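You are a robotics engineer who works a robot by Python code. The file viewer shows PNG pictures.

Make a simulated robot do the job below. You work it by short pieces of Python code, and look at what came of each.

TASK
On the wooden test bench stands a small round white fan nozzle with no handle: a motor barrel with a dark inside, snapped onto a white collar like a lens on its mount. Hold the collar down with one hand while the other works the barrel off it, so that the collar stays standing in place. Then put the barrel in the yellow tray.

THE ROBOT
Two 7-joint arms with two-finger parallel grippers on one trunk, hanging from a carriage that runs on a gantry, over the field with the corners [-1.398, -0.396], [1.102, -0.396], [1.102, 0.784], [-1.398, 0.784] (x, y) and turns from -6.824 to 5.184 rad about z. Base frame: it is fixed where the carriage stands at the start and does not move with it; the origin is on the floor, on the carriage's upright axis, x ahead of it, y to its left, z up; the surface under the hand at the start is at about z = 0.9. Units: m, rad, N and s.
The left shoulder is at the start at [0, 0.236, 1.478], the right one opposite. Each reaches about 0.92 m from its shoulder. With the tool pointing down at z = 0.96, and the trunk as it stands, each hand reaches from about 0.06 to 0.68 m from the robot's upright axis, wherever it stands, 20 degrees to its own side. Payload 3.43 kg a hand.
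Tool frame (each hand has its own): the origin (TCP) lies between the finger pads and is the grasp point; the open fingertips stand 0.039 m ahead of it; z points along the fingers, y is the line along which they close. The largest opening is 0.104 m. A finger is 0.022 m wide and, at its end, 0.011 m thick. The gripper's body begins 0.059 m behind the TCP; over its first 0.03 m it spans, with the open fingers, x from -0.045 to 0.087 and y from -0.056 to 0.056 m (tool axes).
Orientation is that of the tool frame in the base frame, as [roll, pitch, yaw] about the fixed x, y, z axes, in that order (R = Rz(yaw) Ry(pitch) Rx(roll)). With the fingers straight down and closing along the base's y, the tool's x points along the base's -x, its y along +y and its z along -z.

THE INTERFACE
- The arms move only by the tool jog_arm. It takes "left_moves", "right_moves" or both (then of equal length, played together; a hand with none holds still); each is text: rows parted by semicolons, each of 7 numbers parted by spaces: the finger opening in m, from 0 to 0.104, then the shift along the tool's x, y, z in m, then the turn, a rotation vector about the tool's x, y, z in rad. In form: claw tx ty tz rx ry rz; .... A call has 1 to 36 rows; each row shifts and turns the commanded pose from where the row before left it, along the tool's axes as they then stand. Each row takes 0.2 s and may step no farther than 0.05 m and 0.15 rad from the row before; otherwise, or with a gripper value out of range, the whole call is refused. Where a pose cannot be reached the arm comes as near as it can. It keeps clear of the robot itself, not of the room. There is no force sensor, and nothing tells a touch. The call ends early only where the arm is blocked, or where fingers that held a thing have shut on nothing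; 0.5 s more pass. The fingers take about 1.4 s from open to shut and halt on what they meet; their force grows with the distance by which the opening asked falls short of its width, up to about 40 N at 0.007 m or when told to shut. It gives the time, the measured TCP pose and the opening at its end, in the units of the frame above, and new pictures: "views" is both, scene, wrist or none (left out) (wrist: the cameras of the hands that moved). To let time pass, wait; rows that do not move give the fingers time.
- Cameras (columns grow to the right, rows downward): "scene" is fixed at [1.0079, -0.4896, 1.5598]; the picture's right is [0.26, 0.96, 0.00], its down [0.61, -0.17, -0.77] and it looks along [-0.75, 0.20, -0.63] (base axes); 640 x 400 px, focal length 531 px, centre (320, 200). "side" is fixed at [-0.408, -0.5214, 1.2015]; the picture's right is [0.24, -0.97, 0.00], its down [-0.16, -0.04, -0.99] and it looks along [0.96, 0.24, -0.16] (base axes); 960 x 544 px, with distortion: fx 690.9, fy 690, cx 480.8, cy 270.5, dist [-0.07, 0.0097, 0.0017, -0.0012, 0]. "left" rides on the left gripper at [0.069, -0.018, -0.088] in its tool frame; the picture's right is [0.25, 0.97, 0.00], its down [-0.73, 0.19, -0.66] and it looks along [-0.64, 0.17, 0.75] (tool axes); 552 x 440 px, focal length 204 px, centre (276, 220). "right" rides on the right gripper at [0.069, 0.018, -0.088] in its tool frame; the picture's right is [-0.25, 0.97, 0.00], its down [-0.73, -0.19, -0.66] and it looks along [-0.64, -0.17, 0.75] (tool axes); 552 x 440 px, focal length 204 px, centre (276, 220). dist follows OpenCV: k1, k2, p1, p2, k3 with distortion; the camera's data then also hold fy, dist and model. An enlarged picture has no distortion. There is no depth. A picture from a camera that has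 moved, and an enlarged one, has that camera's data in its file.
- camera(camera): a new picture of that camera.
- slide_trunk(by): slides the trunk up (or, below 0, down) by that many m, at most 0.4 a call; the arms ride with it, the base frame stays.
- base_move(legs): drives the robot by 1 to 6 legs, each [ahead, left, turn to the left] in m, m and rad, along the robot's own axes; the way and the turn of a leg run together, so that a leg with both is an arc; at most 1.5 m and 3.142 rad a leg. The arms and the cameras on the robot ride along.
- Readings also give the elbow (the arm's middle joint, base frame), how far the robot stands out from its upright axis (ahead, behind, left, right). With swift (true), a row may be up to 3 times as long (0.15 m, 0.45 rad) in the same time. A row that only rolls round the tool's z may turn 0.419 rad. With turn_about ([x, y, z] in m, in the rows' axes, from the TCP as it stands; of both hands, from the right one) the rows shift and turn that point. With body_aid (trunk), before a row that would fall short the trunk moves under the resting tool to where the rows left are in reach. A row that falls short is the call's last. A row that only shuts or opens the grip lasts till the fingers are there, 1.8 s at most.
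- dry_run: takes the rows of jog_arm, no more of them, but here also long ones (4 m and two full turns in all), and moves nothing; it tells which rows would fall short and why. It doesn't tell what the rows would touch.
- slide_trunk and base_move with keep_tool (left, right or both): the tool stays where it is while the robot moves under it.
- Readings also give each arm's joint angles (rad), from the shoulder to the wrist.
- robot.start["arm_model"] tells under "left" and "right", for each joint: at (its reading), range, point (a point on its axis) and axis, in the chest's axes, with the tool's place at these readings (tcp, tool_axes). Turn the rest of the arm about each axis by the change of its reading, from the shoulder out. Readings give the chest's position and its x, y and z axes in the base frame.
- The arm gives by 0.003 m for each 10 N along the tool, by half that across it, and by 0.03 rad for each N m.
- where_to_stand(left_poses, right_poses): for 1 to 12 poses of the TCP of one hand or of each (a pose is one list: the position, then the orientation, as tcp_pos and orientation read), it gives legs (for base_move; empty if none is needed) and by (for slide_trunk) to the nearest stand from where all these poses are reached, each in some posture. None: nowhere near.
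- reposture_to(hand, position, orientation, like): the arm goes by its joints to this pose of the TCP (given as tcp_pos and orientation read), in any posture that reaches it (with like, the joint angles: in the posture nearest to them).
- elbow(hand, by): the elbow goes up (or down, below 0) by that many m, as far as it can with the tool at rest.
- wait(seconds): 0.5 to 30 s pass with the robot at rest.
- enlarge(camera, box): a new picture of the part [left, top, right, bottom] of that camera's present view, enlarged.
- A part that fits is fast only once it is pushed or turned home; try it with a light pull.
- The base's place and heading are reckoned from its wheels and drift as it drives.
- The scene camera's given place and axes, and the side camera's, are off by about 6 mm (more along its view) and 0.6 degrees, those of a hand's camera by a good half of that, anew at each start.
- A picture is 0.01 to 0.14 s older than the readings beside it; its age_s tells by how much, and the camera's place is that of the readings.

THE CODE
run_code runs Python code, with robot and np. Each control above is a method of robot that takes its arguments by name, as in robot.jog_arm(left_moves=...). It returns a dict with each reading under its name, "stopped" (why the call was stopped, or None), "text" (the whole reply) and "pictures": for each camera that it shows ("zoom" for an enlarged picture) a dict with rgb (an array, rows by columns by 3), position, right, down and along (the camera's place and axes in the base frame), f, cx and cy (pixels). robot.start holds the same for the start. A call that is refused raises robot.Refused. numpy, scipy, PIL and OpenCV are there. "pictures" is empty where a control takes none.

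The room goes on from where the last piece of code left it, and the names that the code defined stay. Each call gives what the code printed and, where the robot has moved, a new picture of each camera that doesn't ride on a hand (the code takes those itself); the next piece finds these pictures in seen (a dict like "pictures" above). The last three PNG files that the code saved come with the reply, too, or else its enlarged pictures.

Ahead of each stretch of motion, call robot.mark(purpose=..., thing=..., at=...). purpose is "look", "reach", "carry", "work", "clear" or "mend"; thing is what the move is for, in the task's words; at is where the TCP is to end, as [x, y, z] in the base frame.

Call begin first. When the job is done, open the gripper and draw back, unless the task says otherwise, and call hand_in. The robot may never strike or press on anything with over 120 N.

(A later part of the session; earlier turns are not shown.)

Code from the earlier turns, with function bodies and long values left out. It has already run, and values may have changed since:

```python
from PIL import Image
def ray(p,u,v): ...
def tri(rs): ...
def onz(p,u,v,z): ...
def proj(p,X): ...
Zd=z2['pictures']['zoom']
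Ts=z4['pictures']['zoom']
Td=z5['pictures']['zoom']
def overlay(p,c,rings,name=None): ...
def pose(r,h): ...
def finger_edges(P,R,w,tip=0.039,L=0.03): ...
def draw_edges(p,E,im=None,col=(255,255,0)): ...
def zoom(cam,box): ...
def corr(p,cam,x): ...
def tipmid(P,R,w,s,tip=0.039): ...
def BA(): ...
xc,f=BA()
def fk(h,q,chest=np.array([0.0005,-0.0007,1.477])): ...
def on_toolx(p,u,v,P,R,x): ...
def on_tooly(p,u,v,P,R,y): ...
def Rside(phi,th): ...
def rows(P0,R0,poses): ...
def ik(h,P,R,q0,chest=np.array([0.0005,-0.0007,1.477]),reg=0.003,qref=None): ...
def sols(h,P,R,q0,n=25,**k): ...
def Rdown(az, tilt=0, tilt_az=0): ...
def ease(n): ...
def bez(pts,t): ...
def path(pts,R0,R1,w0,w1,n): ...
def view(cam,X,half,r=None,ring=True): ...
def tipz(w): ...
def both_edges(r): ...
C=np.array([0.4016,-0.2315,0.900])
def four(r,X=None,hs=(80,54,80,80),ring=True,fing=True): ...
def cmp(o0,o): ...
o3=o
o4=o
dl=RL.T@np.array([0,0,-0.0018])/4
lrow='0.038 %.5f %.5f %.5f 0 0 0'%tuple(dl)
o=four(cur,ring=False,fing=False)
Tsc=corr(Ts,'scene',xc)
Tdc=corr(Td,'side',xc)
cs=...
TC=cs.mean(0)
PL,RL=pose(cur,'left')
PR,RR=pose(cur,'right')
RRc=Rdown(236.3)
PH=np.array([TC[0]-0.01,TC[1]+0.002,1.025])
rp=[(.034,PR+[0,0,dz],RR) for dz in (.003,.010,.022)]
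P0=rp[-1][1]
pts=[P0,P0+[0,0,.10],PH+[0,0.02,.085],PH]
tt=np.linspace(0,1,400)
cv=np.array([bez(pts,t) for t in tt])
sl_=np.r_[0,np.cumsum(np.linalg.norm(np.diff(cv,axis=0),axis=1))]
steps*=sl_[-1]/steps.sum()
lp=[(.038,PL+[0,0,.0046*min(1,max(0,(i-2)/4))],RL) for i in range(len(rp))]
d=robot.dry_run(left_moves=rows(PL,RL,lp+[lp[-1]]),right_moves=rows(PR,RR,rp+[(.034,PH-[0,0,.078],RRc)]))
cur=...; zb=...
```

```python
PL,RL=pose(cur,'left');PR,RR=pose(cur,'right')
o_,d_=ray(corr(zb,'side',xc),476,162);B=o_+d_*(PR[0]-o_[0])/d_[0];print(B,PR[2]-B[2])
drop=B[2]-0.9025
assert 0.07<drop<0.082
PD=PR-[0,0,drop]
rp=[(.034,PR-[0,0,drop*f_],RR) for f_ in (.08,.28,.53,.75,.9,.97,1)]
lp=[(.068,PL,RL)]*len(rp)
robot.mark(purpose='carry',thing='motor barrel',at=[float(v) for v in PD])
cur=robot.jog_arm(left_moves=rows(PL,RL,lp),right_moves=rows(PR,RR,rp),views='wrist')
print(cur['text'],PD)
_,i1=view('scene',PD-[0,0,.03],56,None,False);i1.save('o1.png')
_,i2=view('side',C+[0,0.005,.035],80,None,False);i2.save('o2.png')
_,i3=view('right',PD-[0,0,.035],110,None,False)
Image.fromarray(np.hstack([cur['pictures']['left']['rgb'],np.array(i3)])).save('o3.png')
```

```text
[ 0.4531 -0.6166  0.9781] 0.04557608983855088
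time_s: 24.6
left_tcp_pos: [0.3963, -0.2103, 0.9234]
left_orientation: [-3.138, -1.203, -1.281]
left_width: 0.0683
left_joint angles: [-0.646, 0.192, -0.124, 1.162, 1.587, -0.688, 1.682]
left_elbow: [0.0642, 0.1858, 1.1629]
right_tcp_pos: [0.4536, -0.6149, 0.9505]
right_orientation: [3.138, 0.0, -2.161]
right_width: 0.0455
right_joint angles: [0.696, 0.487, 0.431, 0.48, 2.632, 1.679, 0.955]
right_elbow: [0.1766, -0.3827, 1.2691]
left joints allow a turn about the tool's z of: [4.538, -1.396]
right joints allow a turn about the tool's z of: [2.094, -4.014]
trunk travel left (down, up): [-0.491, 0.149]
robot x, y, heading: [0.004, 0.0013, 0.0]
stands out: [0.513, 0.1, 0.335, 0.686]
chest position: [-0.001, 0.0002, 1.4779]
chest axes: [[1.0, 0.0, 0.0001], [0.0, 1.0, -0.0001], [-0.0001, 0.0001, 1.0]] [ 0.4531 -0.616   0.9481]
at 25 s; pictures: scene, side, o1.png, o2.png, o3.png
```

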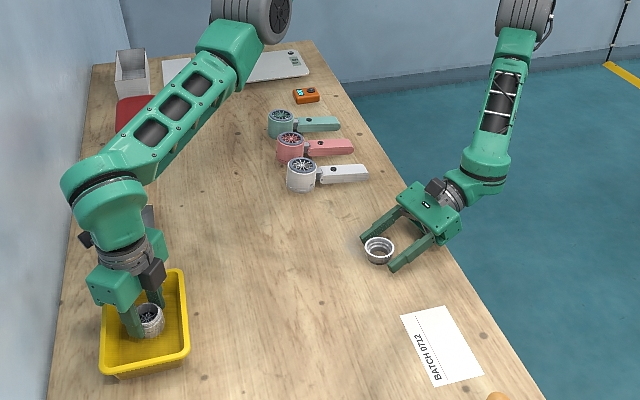

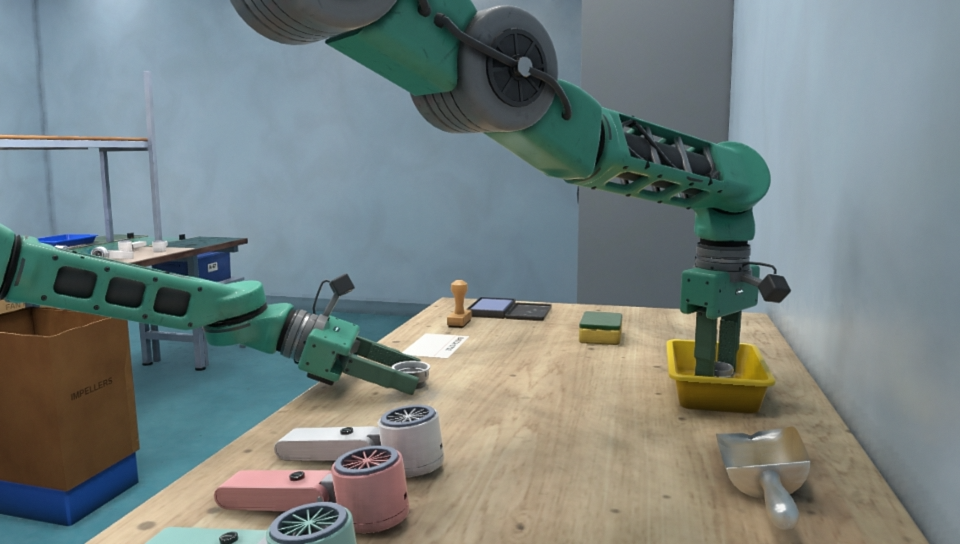

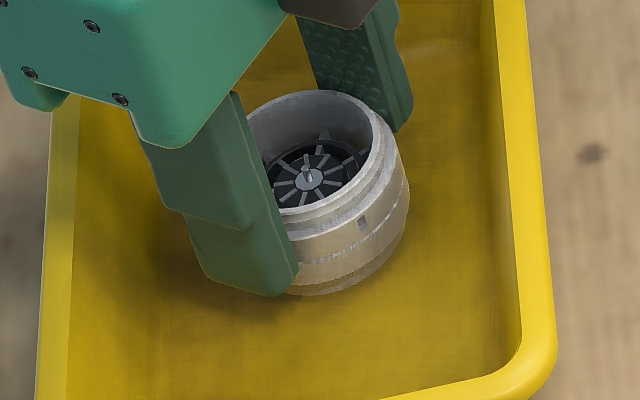

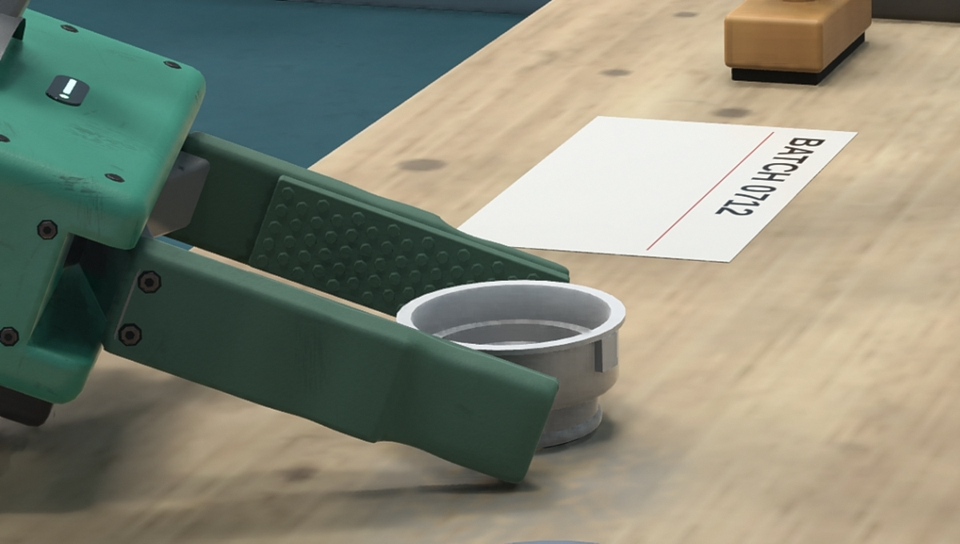

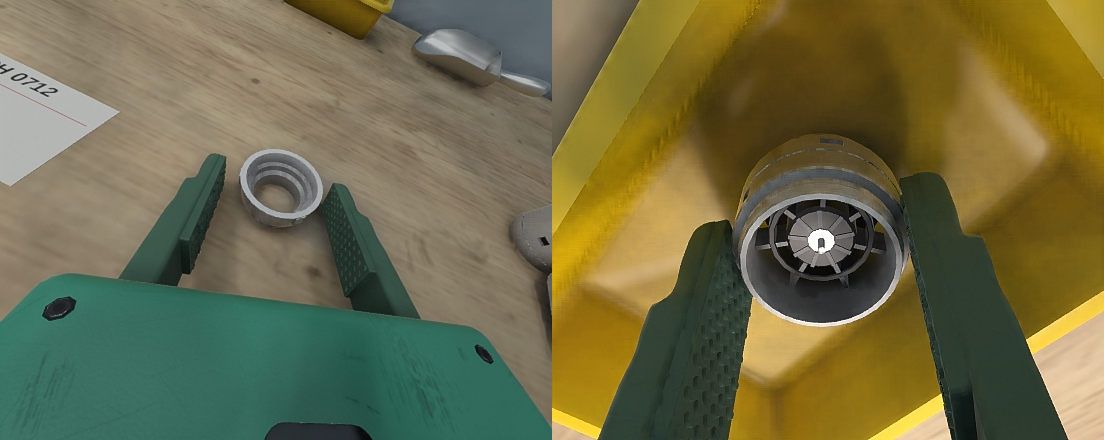

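```python
PL,RL=pose(cur,'left');PR,RR=pose(cur,'right')
PRe=PR+[-0.025,0.04,0.15];PLe=PL-RL[:,2]*0.10+[0,0,.06]
rp=[(.062,PR+[0,0,dz],RR) for dz in (0,.0005,.001,.0015)]
up=path([rp[-1][1],PR+[0,0,.07],PR+[0,0,.11],PRe],RR,RR,.062,.062,8)
up=[(.062 if P[2]-PR[2]<.07 else .104,P,R) for w,P,R in up];rp+=up
lp=path([PL,PL-RL[:,2]*.06+[0,0,.012],PLe],RL,RL,.068,.068,len(rp))
lp=[(.068 if P[2]-PL[2]<.035 else .104,P,R) for w,P,R in lp]
d=robot.dry_run(left_moves=rows(PL,RL,lp),right_moves=rows(PR,RR,rp));print(d['text'])
assert 'every row' in d['text']
robot.mark(purpose='clear',thing='motor barrel and white collar',at=[float(v) for v in PRe])
cur=robot.jog_arm(left_moves=rows(PL,RL,lp),right_moves=rows(PR,RR,rp),views='wrist')
print(cur['text'])
Image.fromarray(np.hstack([Ts['rgb'],zoom('scene',[60,250,260,395])['rgb']])).save('o1.png')
Image.fromarray(np.hstack([Zd['rgb'][:,240:720],zoom('side',[360,325,460,405])['rgb'][:,240:720]])).save('o2.png')
Image.fromarray(np.hstack([cur['pictures'][k]['rgb'] for k in ('left','right')])).save('o3.png')
```

```text
every row is in reach
time_s: 27.4
left_tcp_pos: [0.3671, -0.1185, 1.0193]
left_orientation: [-3.139, -1.201, -1.276]
left_width: 0.1039
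left_joint angles: [-0.489, -0.19, 0.005, 1.705, 1.367, -0.969, 2.112]
left_elbow: [-0.0214, 0.246, 1.1543]
right_tcp_pos: [0.4295, -0.5768, 1.0974]
right_orientation: [3.138, 0.001, -2.161]
right_width: 0.1036
right_joint angles: [0.672, 0.08, 0.991, 0.703, 2.349, 2.227, 0.696]
right_elbow: [0.1326, -0.346, 1.2744]
left joints allow a turn about the tool's z of: [5.061, -0.873]
right joints allow a turn about the tool's z of: [2.443, -3.84]
trunk travel left (down, up): [-0.491, 0.149]
robot x, y, heading: [0.004, 0.0013, 0.0]
stands out: [0.491, 0.105, 0.332, 0.648]
chest position: [-0.0011, 0.0003, 1.478]
chest axes: [[1.0, 0.0, 0.0], [0.0, 1.0, 0.0], [0.0, 0.0, 1.0]]
at 27 s; pictures: scene, side, o1.png, o2.png, o3.png
```

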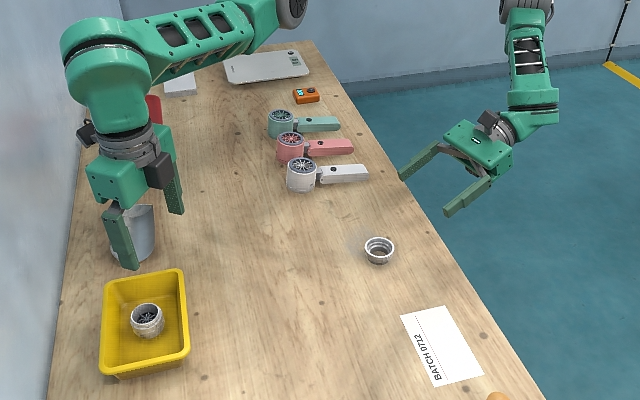

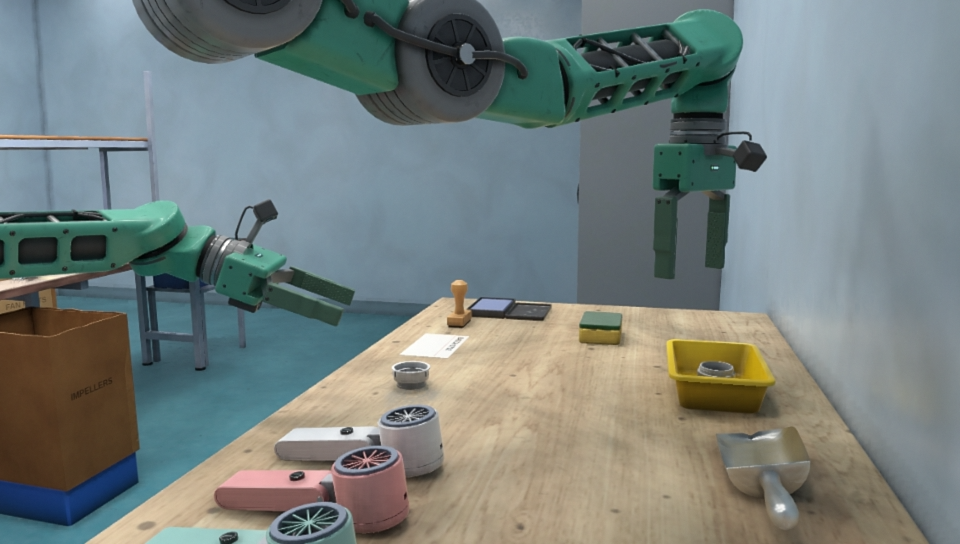

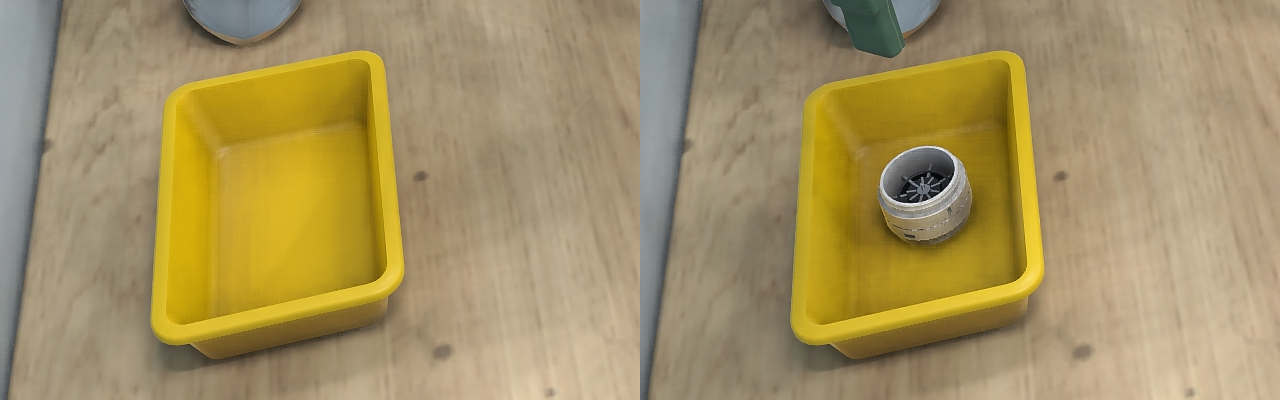

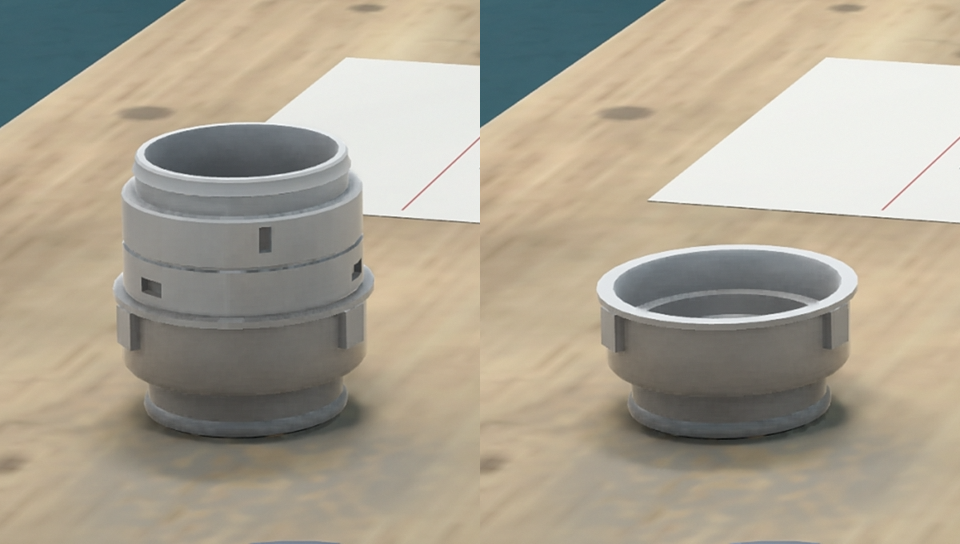

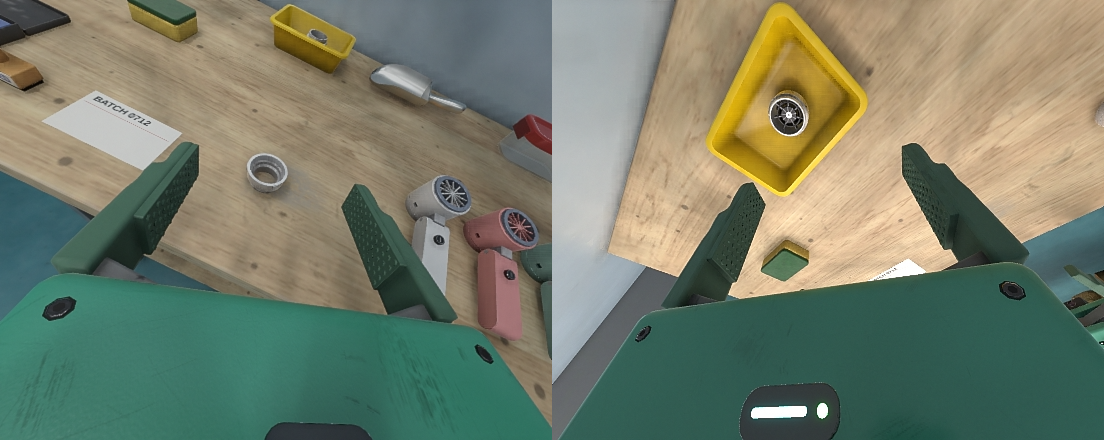

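Request:
hand_in()

```text
Handed in.
```

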